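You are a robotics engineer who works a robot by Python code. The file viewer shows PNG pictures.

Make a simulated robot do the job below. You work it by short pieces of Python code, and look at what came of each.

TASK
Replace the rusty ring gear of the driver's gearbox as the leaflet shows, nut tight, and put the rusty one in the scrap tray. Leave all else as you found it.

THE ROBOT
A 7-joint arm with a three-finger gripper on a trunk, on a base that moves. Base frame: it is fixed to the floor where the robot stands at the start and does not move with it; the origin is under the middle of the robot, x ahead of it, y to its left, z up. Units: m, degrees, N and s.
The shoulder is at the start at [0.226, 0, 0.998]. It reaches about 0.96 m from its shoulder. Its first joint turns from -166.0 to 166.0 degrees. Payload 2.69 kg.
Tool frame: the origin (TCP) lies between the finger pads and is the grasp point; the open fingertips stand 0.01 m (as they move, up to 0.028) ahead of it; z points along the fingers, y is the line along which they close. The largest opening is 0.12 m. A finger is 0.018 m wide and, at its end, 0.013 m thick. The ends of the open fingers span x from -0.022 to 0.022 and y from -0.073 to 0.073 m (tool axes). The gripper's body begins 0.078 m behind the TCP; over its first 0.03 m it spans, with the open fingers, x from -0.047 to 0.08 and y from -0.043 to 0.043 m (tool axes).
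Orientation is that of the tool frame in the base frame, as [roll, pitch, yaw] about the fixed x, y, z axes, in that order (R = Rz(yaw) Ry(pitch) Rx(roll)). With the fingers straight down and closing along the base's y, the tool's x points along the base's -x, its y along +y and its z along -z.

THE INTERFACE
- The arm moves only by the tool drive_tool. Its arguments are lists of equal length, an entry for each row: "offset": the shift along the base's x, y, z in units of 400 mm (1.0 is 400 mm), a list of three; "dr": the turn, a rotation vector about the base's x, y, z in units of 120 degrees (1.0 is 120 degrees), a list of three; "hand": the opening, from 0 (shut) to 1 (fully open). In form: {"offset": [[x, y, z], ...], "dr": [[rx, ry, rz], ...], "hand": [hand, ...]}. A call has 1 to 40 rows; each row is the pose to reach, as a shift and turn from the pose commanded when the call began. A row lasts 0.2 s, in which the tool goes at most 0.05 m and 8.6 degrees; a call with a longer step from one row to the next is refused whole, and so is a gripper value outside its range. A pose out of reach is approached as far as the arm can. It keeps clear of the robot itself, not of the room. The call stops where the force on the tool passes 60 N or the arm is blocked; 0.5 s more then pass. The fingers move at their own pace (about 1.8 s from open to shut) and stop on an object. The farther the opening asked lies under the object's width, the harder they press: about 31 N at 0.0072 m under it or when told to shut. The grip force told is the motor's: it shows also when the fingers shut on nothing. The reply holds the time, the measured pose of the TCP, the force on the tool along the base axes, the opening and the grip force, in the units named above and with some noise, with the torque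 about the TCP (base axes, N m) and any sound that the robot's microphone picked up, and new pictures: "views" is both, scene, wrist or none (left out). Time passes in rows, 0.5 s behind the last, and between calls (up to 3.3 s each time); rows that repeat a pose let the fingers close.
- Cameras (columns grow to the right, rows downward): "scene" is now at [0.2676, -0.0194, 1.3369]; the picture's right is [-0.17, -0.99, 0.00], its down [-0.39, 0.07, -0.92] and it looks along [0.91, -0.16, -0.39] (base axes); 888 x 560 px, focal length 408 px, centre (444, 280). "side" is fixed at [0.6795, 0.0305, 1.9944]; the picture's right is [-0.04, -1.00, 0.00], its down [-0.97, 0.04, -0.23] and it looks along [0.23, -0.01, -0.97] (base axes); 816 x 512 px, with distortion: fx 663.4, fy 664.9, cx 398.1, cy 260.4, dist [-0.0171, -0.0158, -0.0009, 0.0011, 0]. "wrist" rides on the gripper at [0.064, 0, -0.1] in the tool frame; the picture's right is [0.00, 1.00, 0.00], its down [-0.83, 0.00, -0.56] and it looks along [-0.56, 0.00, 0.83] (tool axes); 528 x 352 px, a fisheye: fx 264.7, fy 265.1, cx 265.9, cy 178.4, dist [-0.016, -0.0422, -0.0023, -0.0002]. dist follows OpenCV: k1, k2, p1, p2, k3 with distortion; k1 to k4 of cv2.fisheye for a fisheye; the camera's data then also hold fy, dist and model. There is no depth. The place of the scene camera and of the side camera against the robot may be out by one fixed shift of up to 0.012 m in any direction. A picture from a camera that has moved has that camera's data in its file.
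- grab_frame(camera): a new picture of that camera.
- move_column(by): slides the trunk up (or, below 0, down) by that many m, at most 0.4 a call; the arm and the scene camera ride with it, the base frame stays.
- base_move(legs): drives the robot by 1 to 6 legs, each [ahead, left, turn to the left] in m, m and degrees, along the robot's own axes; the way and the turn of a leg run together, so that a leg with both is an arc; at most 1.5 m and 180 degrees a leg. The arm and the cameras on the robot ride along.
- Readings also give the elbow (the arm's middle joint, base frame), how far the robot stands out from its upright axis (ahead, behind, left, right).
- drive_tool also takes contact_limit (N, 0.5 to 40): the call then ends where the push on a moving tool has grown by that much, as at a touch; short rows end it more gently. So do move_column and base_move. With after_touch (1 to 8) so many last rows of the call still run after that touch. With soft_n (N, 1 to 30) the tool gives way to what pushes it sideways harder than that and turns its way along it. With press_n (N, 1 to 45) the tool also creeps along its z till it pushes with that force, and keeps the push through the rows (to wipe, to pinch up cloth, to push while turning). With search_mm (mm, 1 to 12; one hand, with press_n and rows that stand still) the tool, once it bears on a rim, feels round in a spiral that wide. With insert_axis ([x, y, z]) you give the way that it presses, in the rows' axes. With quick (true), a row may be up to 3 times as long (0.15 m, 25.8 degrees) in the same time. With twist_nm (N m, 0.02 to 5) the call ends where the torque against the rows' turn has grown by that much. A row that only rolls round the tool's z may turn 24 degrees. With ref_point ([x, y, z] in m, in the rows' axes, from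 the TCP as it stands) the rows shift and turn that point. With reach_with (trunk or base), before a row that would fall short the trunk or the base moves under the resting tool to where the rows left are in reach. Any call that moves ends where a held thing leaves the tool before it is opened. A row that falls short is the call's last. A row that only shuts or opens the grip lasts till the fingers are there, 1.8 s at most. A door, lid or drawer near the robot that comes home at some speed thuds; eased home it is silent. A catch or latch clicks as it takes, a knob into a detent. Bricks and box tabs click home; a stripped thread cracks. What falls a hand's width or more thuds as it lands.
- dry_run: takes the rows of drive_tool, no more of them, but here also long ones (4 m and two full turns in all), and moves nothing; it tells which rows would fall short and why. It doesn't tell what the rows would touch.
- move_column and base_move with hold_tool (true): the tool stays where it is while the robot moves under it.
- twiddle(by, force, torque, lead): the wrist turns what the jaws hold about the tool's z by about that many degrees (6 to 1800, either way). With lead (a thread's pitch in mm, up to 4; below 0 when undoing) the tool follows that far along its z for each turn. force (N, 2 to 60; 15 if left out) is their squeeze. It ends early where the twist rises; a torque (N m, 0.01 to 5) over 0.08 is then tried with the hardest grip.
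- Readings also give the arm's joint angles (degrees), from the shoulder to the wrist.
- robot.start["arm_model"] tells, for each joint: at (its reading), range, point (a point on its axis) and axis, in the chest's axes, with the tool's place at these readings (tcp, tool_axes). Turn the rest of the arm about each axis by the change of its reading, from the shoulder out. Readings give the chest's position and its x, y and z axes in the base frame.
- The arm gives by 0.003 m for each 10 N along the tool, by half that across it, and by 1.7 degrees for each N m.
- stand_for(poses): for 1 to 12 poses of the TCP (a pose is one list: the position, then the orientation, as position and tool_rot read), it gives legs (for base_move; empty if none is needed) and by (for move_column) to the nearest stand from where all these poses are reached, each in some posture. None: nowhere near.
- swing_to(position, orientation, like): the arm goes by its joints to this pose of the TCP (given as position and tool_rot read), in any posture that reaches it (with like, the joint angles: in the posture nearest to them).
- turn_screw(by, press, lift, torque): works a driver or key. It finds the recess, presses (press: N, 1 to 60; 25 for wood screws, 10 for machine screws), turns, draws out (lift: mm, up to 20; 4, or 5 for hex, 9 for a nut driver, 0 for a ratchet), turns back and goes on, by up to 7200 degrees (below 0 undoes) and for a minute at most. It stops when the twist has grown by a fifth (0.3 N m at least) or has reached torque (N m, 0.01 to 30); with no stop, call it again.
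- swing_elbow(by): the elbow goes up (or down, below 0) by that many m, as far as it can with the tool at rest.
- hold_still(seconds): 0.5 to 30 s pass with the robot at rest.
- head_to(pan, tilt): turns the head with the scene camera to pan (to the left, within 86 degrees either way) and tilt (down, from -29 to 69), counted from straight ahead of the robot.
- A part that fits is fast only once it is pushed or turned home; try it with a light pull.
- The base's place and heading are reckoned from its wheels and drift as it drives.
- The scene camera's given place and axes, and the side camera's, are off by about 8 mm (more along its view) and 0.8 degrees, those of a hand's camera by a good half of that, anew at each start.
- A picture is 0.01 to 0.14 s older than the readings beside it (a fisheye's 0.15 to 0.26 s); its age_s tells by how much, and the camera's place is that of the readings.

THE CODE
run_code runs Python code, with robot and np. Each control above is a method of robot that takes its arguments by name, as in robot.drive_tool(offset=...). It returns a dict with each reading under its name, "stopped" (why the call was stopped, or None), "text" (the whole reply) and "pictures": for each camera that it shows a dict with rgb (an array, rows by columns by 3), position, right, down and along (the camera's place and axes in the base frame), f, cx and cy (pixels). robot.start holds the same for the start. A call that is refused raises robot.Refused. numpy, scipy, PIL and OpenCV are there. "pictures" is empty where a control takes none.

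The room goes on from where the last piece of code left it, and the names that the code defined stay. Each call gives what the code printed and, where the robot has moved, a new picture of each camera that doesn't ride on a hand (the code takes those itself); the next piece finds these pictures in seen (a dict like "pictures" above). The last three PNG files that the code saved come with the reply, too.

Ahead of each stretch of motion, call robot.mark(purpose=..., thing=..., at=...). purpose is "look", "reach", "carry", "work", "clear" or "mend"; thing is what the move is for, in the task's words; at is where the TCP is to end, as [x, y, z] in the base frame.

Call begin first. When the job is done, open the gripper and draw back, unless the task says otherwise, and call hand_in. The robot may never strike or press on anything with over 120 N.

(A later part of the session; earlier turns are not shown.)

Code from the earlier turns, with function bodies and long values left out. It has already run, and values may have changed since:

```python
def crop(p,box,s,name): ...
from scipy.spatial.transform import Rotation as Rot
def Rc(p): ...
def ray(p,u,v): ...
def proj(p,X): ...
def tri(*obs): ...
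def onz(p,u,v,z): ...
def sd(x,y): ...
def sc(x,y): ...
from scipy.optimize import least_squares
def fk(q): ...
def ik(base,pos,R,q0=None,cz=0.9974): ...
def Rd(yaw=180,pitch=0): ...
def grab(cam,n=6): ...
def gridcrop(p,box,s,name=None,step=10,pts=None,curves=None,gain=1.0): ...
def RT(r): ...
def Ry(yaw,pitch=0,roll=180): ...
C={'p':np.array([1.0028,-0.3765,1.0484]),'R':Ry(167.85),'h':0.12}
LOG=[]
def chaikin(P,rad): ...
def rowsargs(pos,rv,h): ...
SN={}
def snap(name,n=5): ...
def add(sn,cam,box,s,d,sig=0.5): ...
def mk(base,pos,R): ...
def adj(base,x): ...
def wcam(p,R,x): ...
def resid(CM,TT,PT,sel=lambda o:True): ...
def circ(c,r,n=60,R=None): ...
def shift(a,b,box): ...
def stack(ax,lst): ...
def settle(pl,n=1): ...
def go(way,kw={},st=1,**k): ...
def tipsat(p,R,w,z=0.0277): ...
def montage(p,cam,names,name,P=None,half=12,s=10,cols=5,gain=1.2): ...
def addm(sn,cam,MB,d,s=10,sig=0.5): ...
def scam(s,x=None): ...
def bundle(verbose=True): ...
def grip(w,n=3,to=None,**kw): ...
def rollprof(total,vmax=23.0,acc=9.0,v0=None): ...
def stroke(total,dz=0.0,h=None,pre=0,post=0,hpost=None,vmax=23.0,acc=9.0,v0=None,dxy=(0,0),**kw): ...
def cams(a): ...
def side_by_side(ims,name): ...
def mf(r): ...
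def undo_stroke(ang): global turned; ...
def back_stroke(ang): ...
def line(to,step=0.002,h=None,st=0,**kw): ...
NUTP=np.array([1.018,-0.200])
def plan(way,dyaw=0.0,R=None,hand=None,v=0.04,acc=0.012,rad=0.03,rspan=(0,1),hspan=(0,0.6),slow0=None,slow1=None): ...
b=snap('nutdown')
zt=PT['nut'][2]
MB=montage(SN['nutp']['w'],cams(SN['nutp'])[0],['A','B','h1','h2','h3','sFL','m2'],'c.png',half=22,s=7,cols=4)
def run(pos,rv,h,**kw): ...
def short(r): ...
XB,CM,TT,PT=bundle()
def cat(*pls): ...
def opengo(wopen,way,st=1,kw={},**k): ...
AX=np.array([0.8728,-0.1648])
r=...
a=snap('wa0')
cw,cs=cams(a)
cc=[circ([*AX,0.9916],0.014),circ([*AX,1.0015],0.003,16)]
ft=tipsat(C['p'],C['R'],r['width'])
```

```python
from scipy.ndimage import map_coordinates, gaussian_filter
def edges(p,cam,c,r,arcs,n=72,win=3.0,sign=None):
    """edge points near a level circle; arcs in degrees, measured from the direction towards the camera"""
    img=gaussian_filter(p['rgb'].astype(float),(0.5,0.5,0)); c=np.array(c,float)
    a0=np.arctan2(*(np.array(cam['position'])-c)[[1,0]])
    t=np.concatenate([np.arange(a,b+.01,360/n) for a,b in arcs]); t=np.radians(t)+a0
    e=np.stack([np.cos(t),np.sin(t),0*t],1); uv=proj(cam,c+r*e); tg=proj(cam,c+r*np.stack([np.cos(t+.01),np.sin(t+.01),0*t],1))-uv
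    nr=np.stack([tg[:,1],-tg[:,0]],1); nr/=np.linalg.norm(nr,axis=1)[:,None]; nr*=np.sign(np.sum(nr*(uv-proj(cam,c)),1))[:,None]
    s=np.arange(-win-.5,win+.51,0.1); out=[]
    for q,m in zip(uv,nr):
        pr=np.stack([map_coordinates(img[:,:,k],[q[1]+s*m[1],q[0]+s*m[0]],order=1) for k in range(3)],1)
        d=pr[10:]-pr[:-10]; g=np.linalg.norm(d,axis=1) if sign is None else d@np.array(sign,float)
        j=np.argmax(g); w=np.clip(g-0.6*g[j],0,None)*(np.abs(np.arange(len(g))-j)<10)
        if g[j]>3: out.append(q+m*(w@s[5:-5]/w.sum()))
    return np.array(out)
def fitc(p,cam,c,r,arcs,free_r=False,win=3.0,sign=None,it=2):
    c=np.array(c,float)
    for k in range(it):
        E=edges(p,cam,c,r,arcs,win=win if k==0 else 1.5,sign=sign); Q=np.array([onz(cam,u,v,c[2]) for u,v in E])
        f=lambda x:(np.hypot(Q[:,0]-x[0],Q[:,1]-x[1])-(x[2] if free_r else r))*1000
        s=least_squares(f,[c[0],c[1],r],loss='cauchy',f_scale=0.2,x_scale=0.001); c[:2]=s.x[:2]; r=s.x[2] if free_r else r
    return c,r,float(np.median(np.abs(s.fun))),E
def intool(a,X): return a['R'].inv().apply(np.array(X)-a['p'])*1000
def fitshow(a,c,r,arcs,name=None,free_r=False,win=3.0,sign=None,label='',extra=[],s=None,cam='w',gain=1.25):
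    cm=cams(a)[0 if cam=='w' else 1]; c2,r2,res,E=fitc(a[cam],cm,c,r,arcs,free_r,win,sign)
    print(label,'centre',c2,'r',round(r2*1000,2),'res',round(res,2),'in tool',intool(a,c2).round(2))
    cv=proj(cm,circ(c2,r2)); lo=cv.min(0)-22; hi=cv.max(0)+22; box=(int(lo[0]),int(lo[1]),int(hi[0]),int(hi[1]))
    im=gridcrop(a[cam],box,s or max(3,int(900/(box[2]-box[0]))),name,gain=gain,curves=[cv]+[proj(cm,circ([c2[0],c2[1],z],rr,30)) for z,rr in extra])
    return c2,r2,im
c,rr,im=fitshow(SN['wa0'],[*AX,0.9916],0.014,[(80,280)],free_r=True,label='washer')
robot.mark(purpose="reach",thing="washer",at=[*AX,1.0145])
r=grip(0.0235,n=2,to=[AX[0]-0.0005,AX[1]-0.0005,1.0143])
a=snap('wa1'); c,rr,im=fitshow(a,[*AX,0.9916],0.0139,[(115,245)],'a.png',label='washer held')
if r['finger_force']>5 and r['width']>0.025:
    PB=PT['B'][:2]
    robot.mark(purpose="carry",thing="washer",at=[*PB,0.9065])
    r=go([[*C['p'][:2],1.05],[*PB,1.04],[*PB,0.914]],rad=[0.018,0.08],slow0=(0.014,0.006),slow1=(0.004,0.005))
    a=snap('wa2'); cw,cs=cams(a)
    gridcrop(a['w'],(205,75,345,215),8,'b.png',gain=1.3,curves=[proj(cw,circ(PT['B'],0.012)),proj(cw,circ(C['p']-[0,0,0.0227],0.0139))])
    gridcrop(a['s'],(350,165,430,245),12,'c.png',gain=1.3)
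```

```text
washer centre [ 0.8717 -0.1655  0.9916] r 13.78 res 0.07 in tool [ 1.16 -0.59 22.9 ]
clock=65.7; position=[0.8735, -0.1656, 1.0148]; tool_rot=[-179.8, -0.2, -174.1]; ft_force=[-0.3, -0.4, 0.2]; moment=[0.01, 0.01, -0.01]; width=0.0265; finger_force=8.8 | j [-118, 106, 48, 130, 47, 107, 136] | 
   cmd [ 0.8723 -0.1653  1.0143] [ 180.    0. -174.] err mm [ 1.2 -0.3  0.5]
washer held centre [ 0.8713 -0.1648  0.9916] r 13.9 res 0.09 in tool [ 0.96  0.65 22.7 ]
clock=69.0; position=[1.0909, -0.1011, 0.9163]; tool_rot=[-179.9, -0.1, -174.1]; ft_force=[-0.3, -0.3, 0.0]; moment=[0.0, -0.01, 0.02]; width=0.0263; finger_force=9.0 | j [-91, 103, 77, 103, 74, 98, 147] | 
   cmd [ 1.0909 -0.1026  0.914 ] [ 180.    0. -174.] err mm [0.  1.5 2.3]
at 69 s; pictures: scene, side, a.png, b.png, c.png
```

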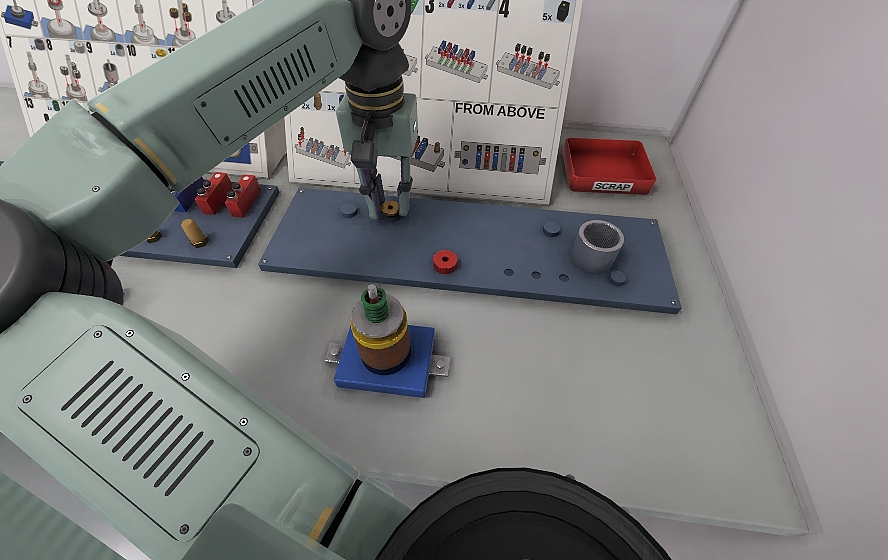

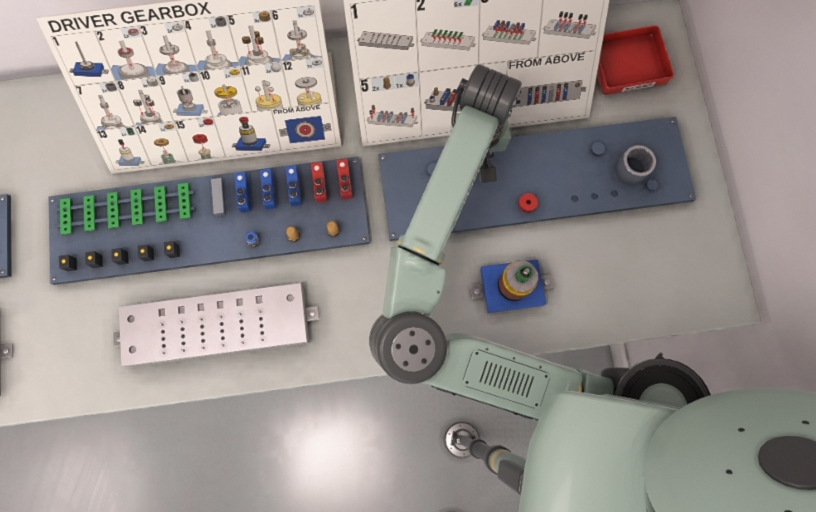

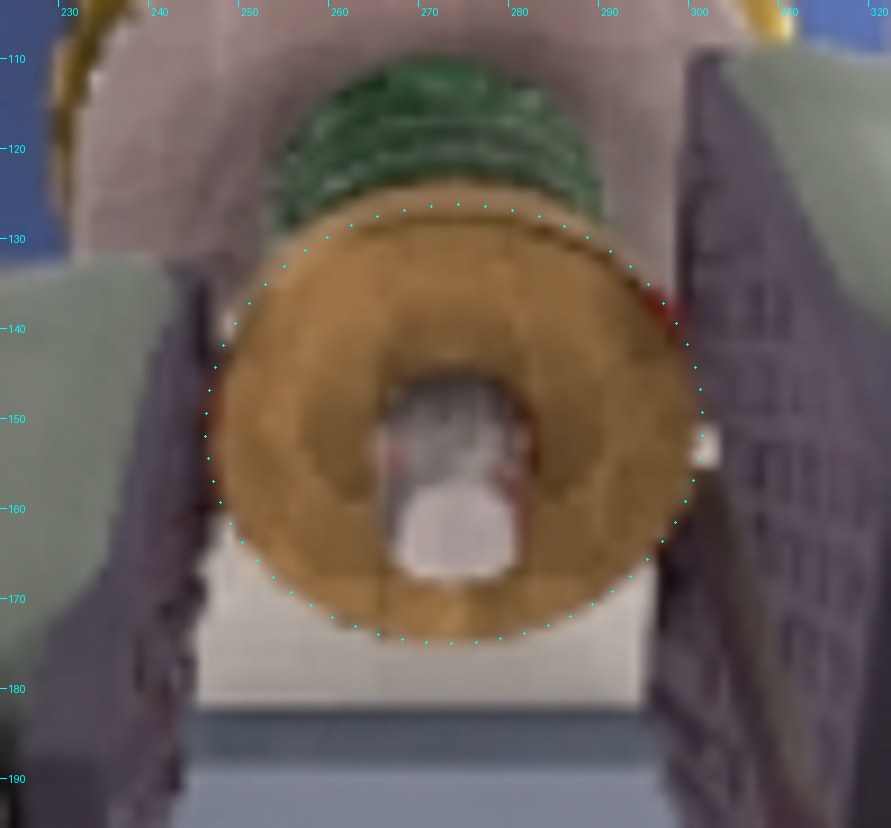

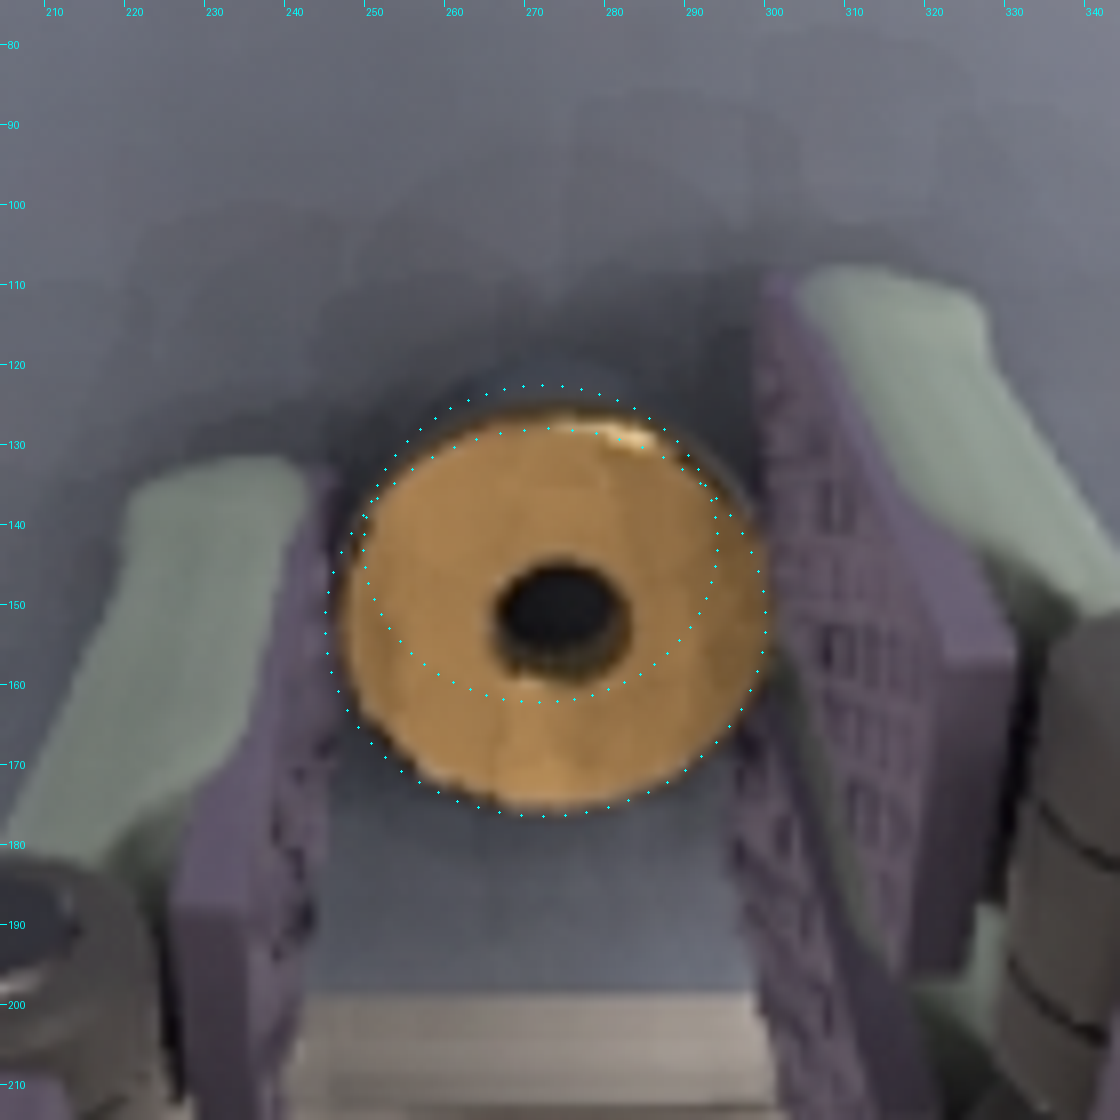

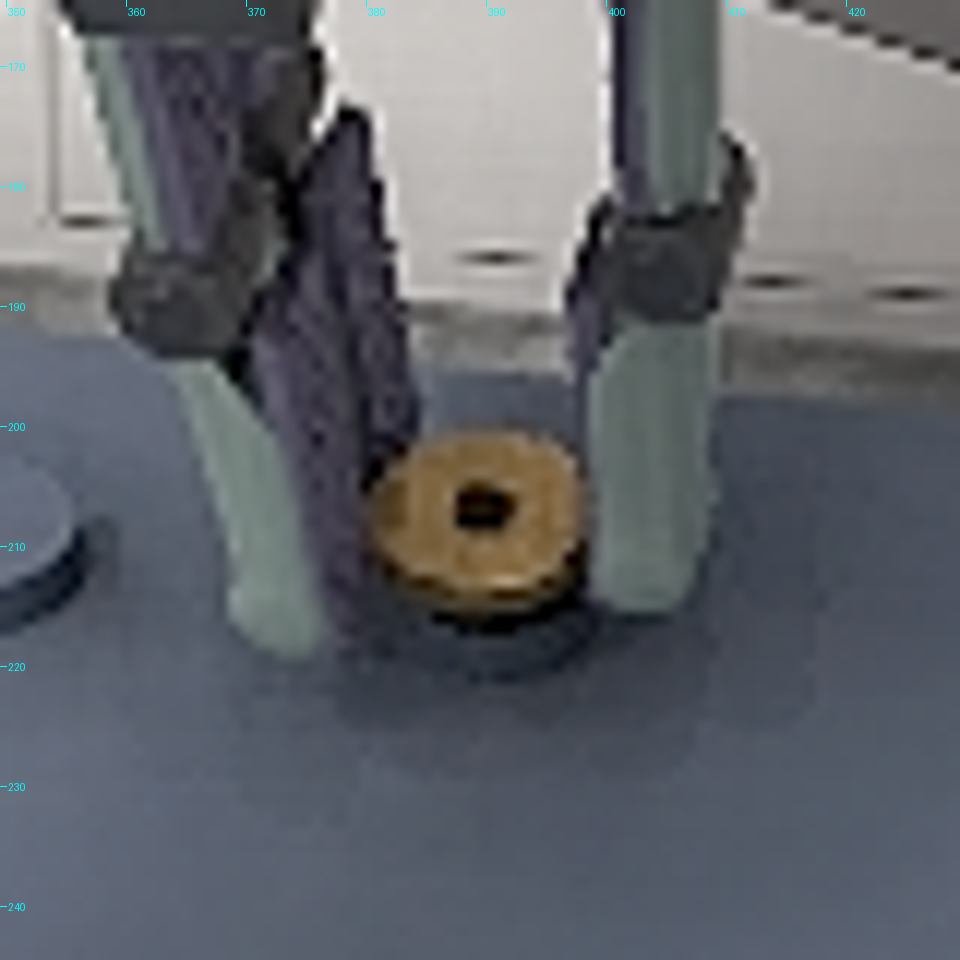

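```python
robot.mark(purpose="carry",thing="washer",at=[*PB,0.9065])
p0=C['p'].copy(); q=np.array([PB[0],PB[1]-0.0013])
pos=np.array([[*q,z] for z in (0.912,0.910,0.908,0.906,0.904,0.902)])
r=run(pos,np.zeros((6,3)),[C['h']]*6,contact_limit=2.5)
a=snap('wa3'); WASH=C['p'].copy()
c,rr,im=fitshow(a,[*q,0.8837],0.0139,[(115,245)],'a.png',label='washer down')
gridcrop(a['s'],(350,165,430,245),10,'b.png',gain=1.3)
cw,cs=cams(a)
gridcrop(a['s'],(345,275,415,355),13,'c.png',gain=1.2,curves=[proj(cs,circ([*AX,z],rr,40)) for z,rr in[(0.9876,0.011),(0.9545,0.025),(0.9576,0.011)]])
```

```text
clock=70.6; position=[1.0909, -0.104, 0.9086]; tool_rot=[-179.9, 0.0, -174.1]; ft_force=[1.1, 0.5, 0.7]; moment=[0.04, -0.01, 0.0]; width=0.0263; finger_force=9.0 | j [-91, 102, 78, 103, 74, 98, 147] | stopped in row 5: the force on the tool changed by as much as was asked; the commanded pose now lies on the row's line, as far along as the tool got
   cmd [ 1.0909 -0.1039  0.9086] [ 180.    0. -174.] err mm [ 0.  -0.1  0. ]
washer down centre [ 1.0915 -0.1031  0.8837] r 13.9 res 0.09 in tool [-0.68  0.73 24.9 ]
at 71 s; pictures: scene, side, a.png, b.png, c.png
```

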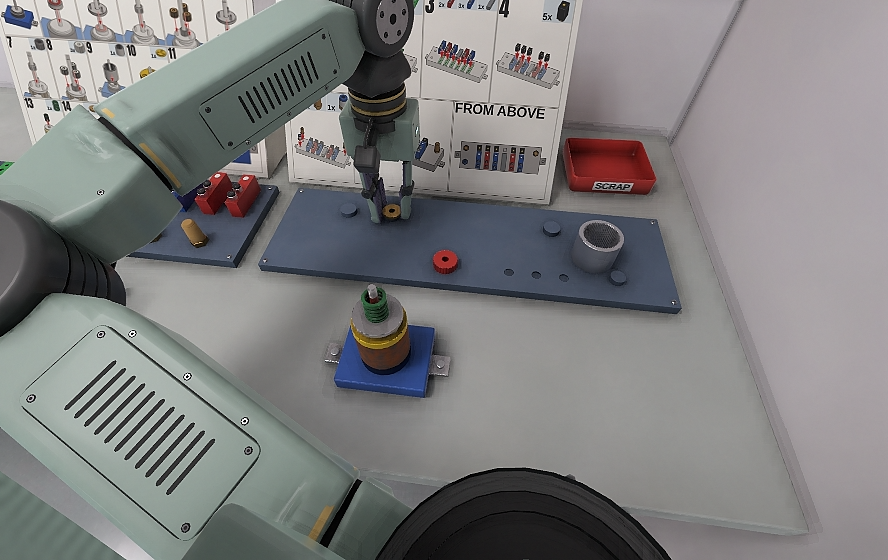

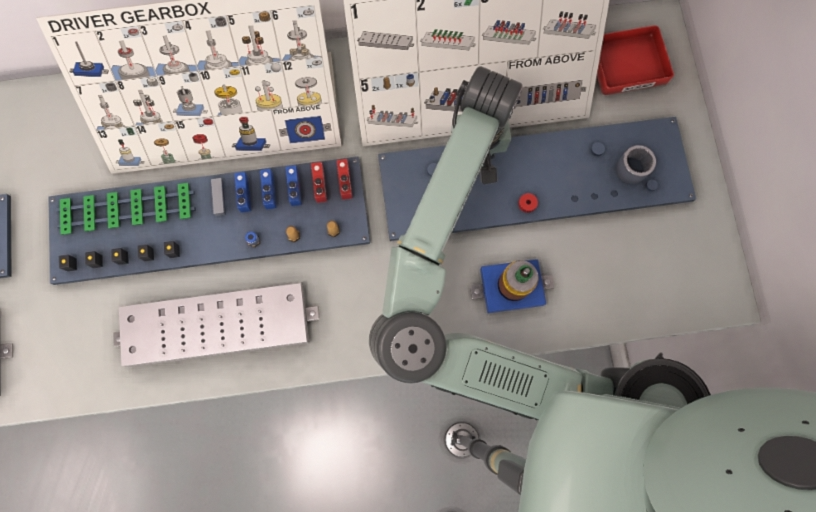

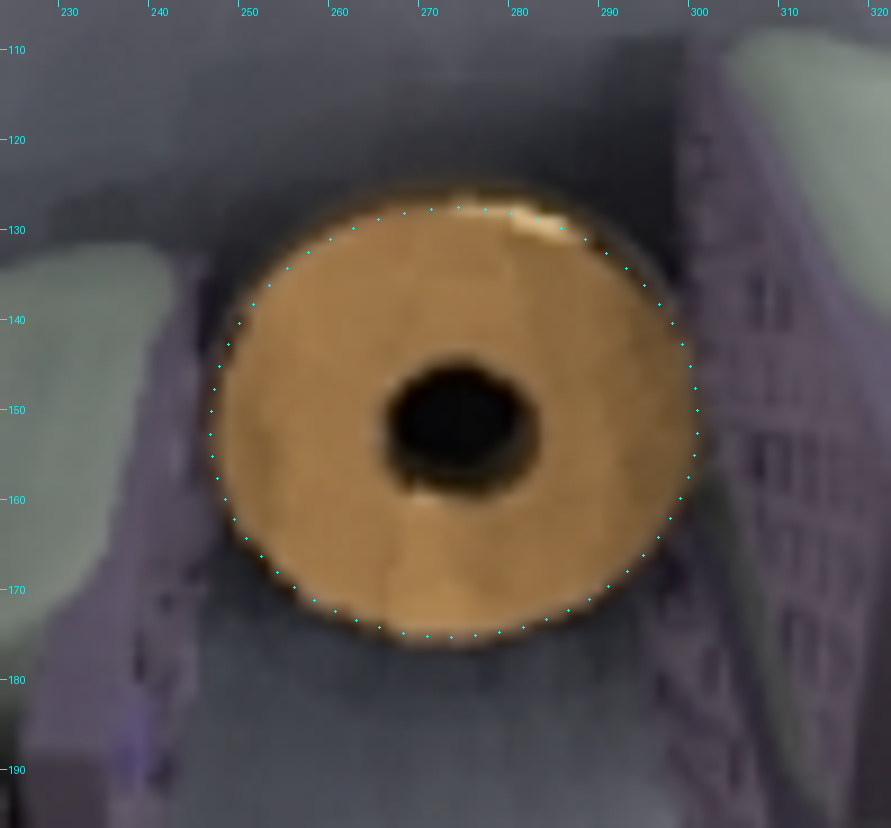

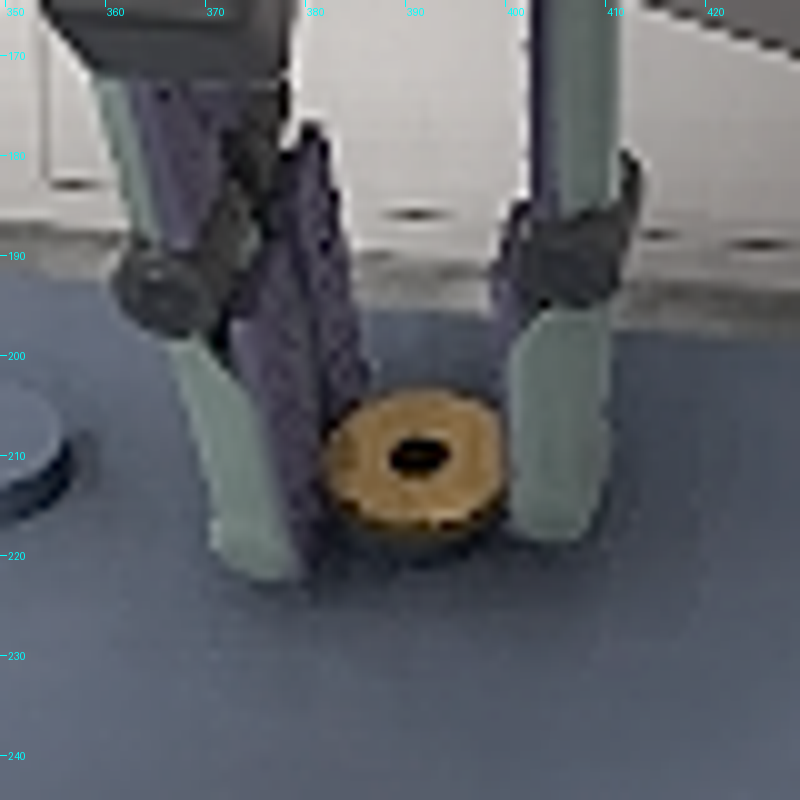

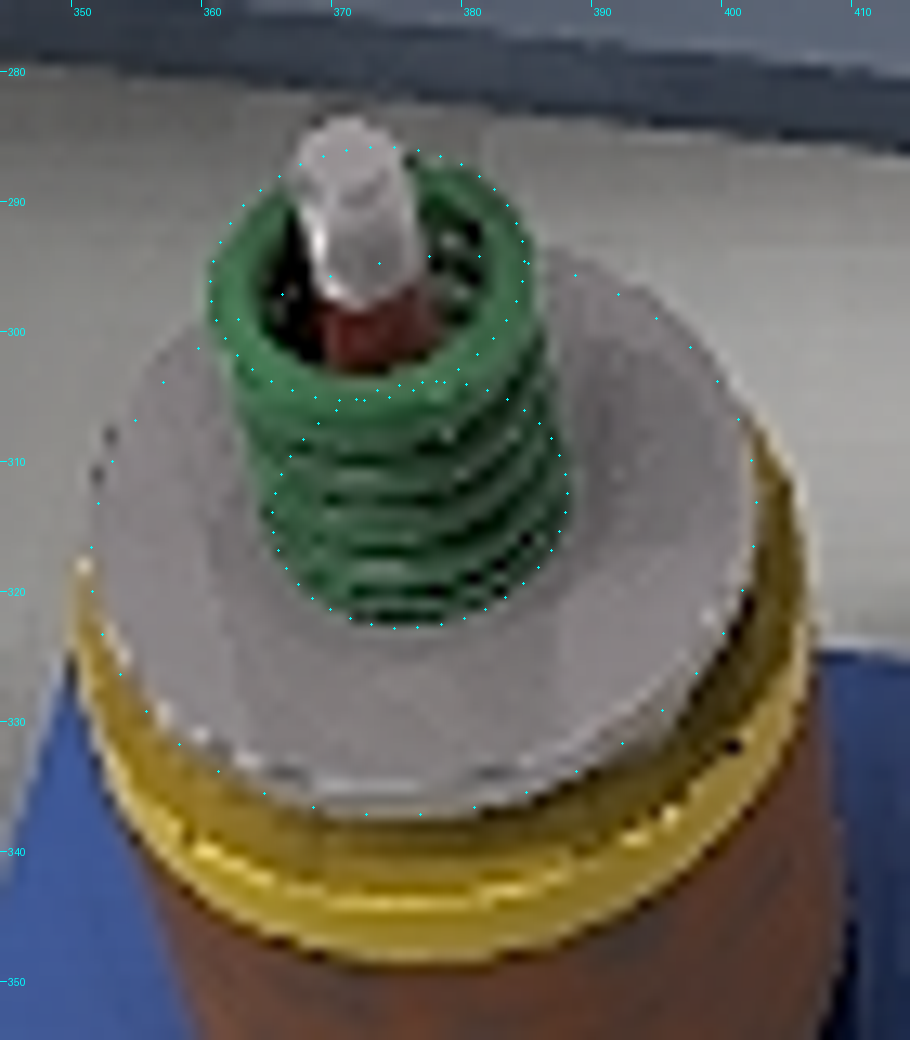

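```python
def openrow(w):
    return run([C['p']],np.zeros((1,3)),[w])
robot.mark(purpose="clear",thing="washer",at=list(C['p']))
r=openrow(0.036)
a=snap('wa4'); c,rr,im=fitshow(a,[*q,0.8837],0.0139,[(0,355)],'c.png',label='washer parked')
robot.mark(purpose="reach",thing="spring",at=[*AX,0.998])
r=go([[*C['p'][:2],1.05],[*AX,1.05],[*AX,0.998]],rad=[0.08,0.022],slow0=(0.006,0.008),slow1=(0.02,0.009))
a=snap('sp0'); cw,cs=cams(a)
cc=[circ([*AX,0.9876],0.011),circ([*AX,1.0015],0.003,16),circ([*AX,0.9576],0.0245)]
ft=tipsat(C['p'],C['R'],r['width'])
gridcrop(a['w'],(215,90,335,205),9,'a.png',pts=proj(cw,ft),curves=[proj(cw,c) for c in cc],gain=1.2)
gridcrop(a['s'],(325,190,425,360),6,'b.png',pts=proj(cs,ft),gain=1.2)
```

```text
clock=71.2; position=[1.0909, -0.1054, 0.908]; tool_rot=[-179.9, -0.1, -174.1]; ft_force=[-0.3, -0.2, -0.2]; mean force=[-0.13, 0.62, 0.34]; moment=[0.0, 0.01, -0.01]; width=0.036; finger_force=0.1 | j [-91, 102, 78, 103, 74, 98, 147] | 
   cmd [ 1.0909 -0.1039  0.9086] [ 180.    0. -174.] err mm [ 0.  -1.5 -0.6]
washer parked centre [ 1.0914 -0.1019  0.8837] r 13.9 res 0.15 in tool [-0.7   1.91 24.9 ]
clock=74.7; position=[0.8726, -0.1667, 0.9969]; tool_rot=[-179.9, -0.1, -174.1]; ft_force=[1.0, -0.1, 0.2]; moment=[-0.01, 0.0, -0.02]; width=0.036; finger_force=0.1 | j [-118, 104, 49, 133, 50, 106, 135] | 
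   cmd [ 0.8728 -0.1648  0.998 ] [ 180.    0. -174.] err mm [-0.2 -1.9 -1.1]
at 75 s; pictures: scene, side, c.png, a.png, b.png
```

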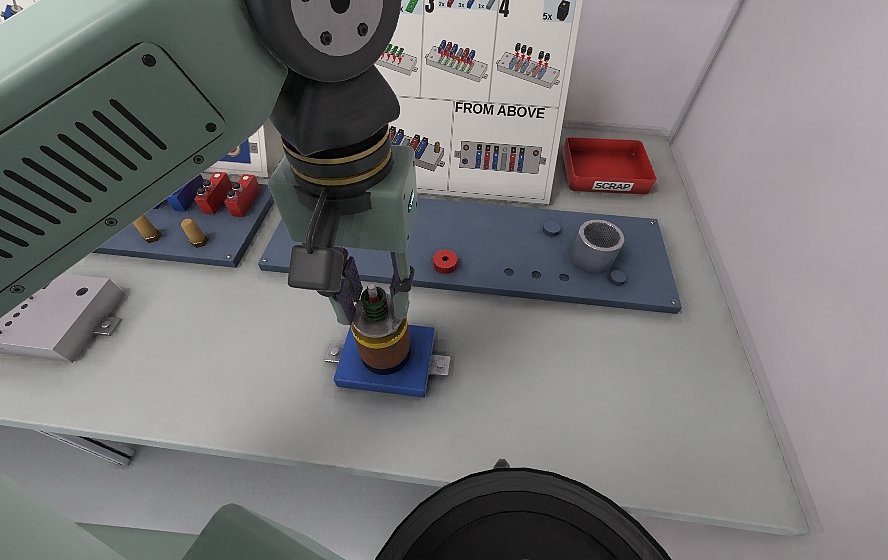

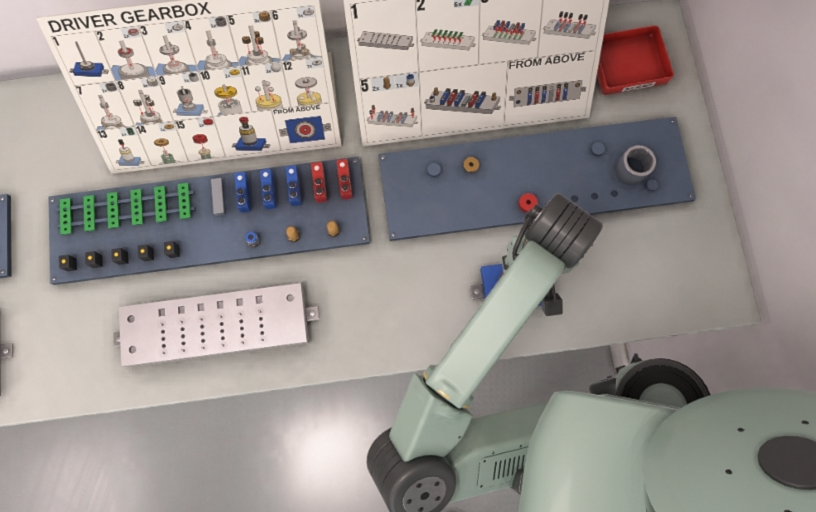

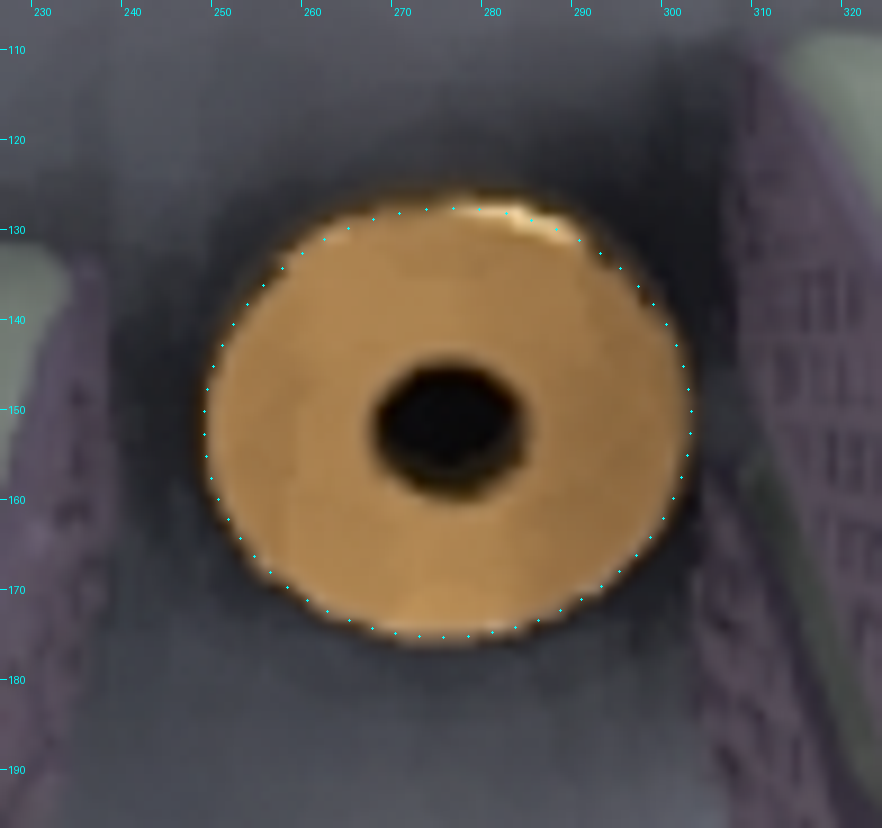

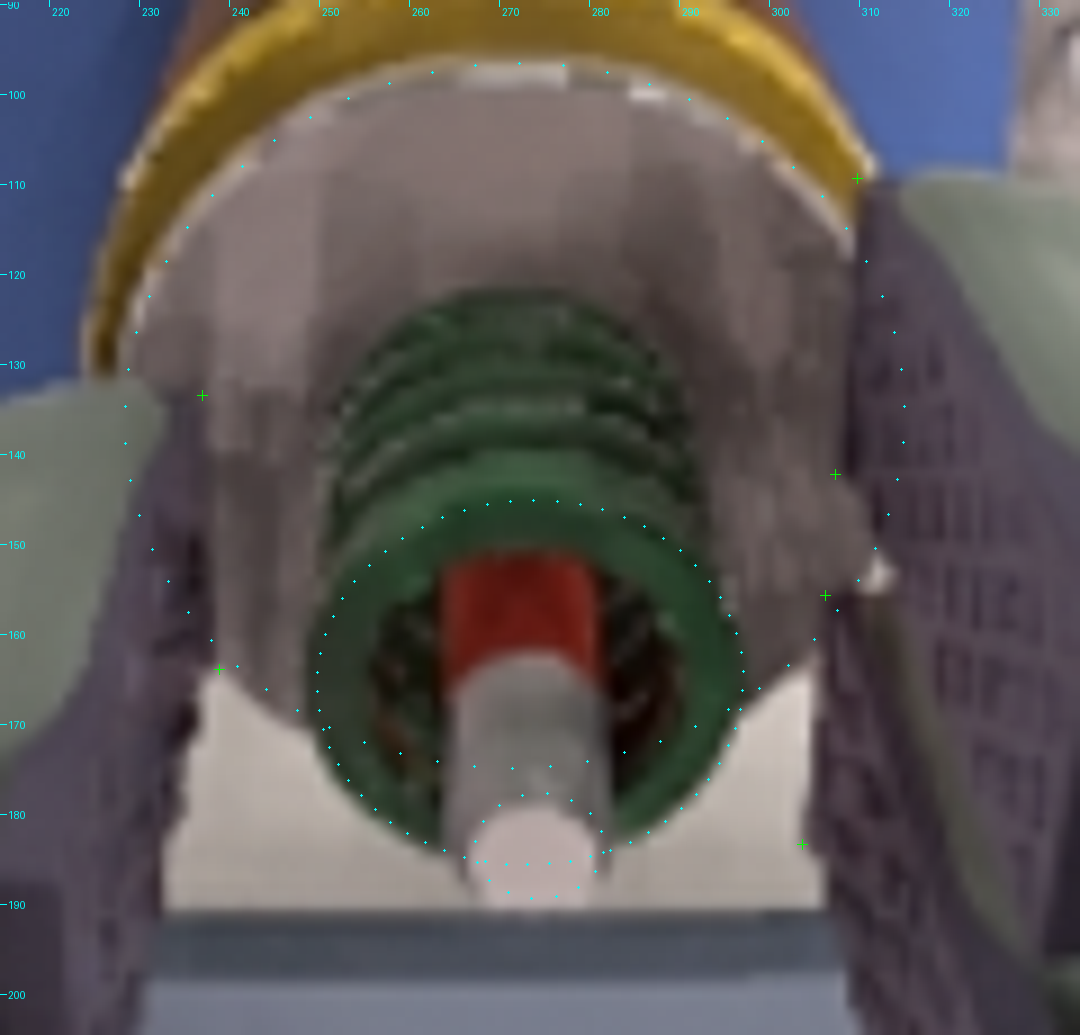

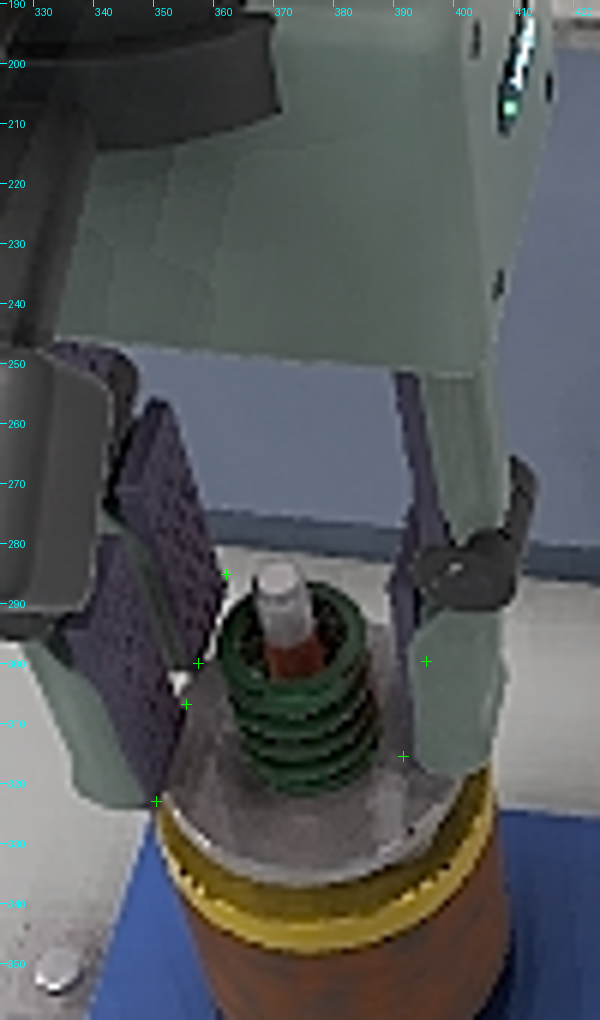

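```python
robot.mark(purpose="reach",thing="spring",at=[*AX,0.998])
r=grip(0.017,n=2)
a=snap('sp1'); c,rr,im=fitshow(a,[*AX,0.9876],0.011,[(110,150),(210,250)],'a.png',label='spring held')
assert r['finger_force']>5 and r['width']>0.018
SPRP=np.array([1.012,-0.128])
robot.mark(purpose="carry",thing="spring",at=[*SPRP,0.913])
r=go([[*AX,1.075],[*SPRP,1.06],[*SPRP,0.920]],rad=[0.025,0.07],slow0=(0.012,0.007),slow1=(0.004,0.005),st=0)
r=line([*SPRP,0.908],step=0.002,contact_limit=2.5)
a=snap('sp2'); SPR=C['p'].copy(); cw,cs=cams(a)
c,rr,im=fitshow(a,[*SPRP,0.902],0.011,[(110,250)],'b.png',label='spring down')
gridcrop(a['s'],(335,215,425,355),8,'c.png',gain=1.2,curves=[proj(cs,circ([*AX,z],rr,40)) for z,rr in[(0.9576,0.0245)]]+[proj(cs,circ([*SPRP,0.872],0.011,20))])
```

```text
clock=75.9; position=[0.8725, -0.1666, 0.9968]; tool_rot=[-179.9, -0.1, -174.1]; ft_force=[-0.1, -0.3, 0.4]; mean force=[0.09, -0.03, 0.05]; moment=[-0.03, -0.03, 0.02]; width=0.0215; finger_force=17.9 | j [-118, 104, 49, 133, 50, 106, 135] | 
   cmd [ 0.8728 -0.1648  0.998 ] [ 180.    0. -174.] err mm [-0.3 -1.8 -1.2]
spring held centre [ 0.8738 -0.1648  0.9876] r 11.0 res 0.07 in tool [-1.04 -0.09 10.4 ]
clock=79.1; position=[1.0121, -0.1307, 0.9199]; tool_rot=[-179.9, -0.1, -174.1]; ft_force=[-0.3, 0.3, 0.1]; moment=[0.02, 0.01, 0.02]; width=0.0215; finger_force=17.5 | j [-101, 102, 71, 118, 70, 99, 141] | 
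   cmd [ 1.012 -0.128  0.92 ] [ 180.    0. -174.] err mm [ 0.1 -2.7 -0.1]
clock=81.2; position=[1.0117, -0.1283, 0.9122]; tool_rot=[-179.9, -0.1, -174.1]; ft_force=[0.7, -0.7, 0.5]; moment=[0.01, -0.01, 0.0]; width=0.0215; finger_force=17.7 | j [-101, 102, 73, 119, 70, 98, 141] | stopped in row 7: the force on the tool changed by as much as was asked; the commanded pose now lies on the row's line, as far along as the tool got
   cmd [ 1.012  -0.128   0.9122] [ 180.    0. -174.] err mm [-0.3 -0.3 -0. ]
spring down centre [ 1.0131 -0.1282  0.902 ] r 11.0 res 0.19 in tool [-1.05 -0.32 10.2 ]
at 81 s; pictures: scene, side, a.png, b.png, c.png
```

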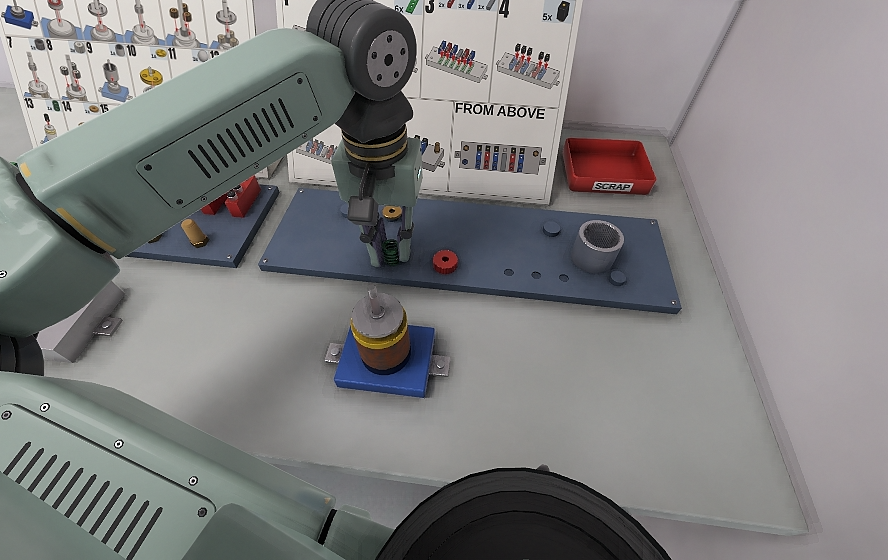

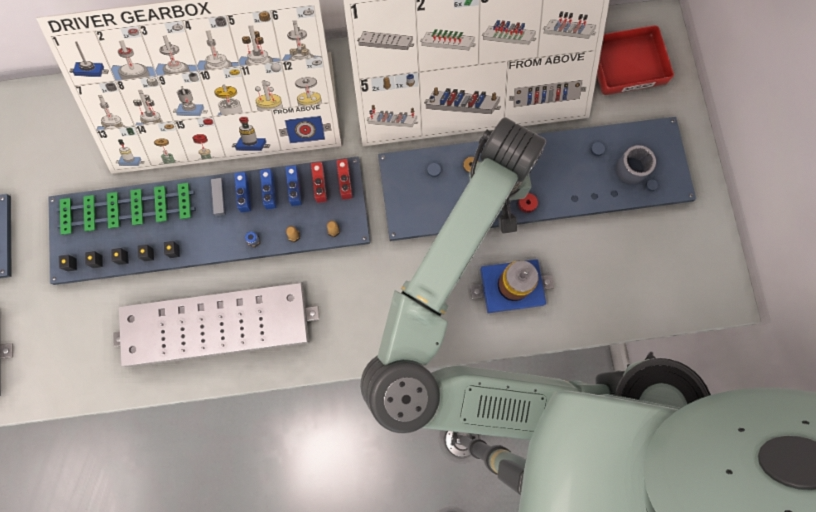

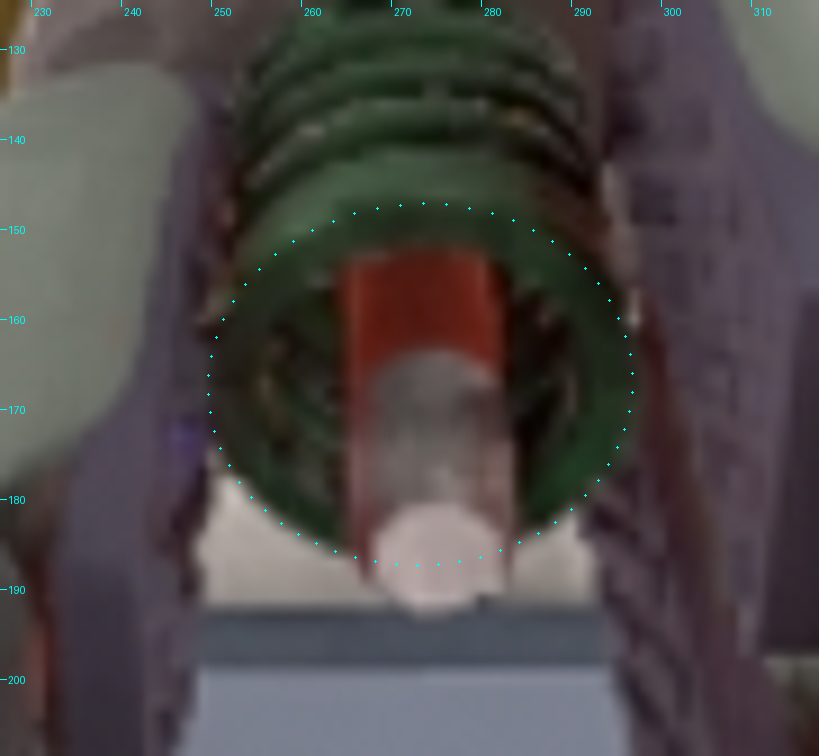

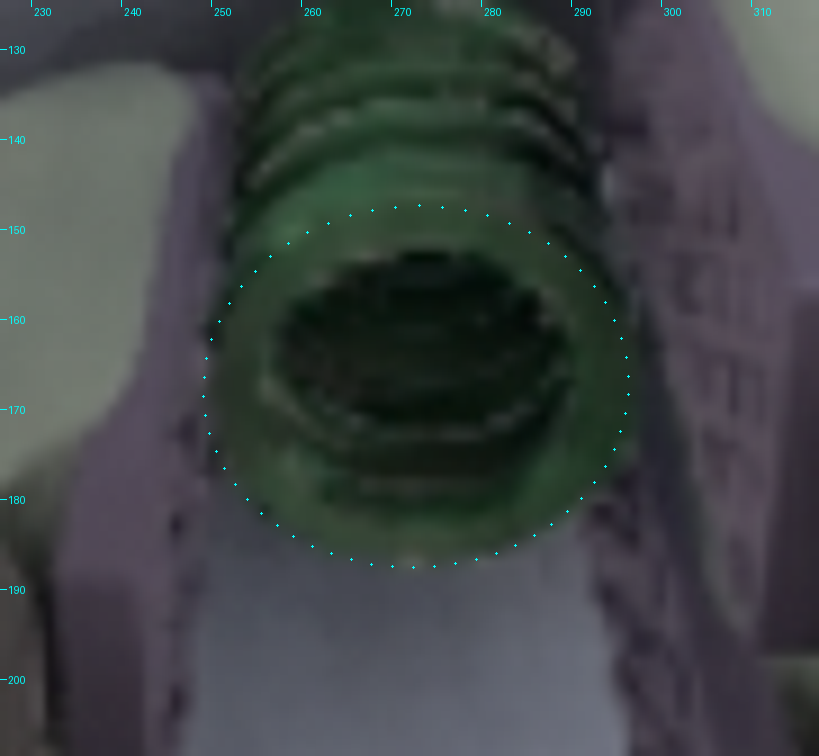

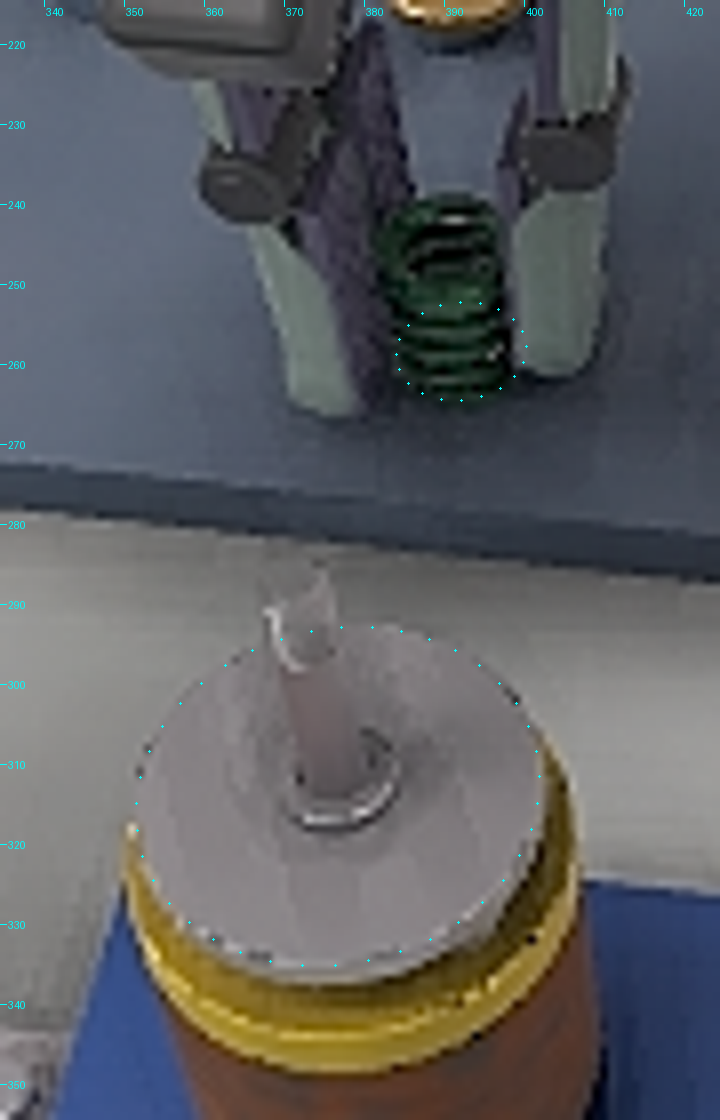

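```python
def tipz(w): return 0.028-(0.0534-np.sqrt(0.0534**2-(w/2-0.02)**2))
robot.mark(purpose="clear",thing="spring",at=list(C['p']))
r=openrow(0.035)
robot.mark(purpose="reach",thing="pressure plate",at=[*AX,0.9795])
r=go([[*C['p'][:2],1.05],[*AX,1.05],[*AX,0.9795]],rad=[0.07,0.025],hand=0.063,hspan=(0.2,0.6),slow0=(0.015,0.012),slow1=(0.012,0.007))
a=snap('pp0'); cw,cs=cams(a)
c,rr,im=fitshow(a,[*AX,0.9576],0.025,[(120,160),(200,240)],None,label='plate top')
cc=[circ([*AX,0.9576],0.025),circ([*AX,0.9465],0.028),circ([*AX,1.0015],0.003,16)]
ft=tipsat(C['p'],C['R'],r['width'],tipz(r['width']))
gridcrop(a['w'],(195,75,355,235),7,'a.png',pts=proj(cw,ft),curves=[proj(cw,c) for c in cc],gain=1.2)
gridcrop(a['s'],(315,270,435,380),9,'b.png',pts=proj(cs,ft),curves=[proj(cs,c) for c in cc],gain=1.2)
```

```text
clock=81.7; position=[1.0117, -0.1283, 0.9121]; tool_rot=[-179.9, -0.1, -174.1]; ft_force=[-0.1, -0.3, 0.0]; mean force=[-0.01, -0.18, 0.24]; moment=[-0.01, 0.02, 0.0]; width=0.0352; finger_force=0.7 | j [-101, 102, 73, 119, 70, 98, 141] | 
   cmd [ 1.012  -0.128   0.9122] [ 180.    0. -174.] err mm [-0.3 -0.3 -0.1]
clock=84.7; position=[0.8727, -0.1647, 0.9766]; tool_rot=[180.0, -0.1, -174.0]; ft_force=[-0.4, -0.5, 0.4]; moment=[-0.04, -0.03, -0.01]; width=0.063; finger_force=0.0 | j [-118, 102, 51, 135, 52, 105, 134] | 
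   cmd [ 0.8728 -0.1648  0.9795] [ 180.    0. -174.] err mm [-0.1  0.1 -2.9]
plate top centre [ 0.873  -0.165   0.9576] r 25.0 res 0.09 in tool [-0.17 -0.24 21.9 ]
at 85 s; pictures: scene, side, a.png, b.png
```

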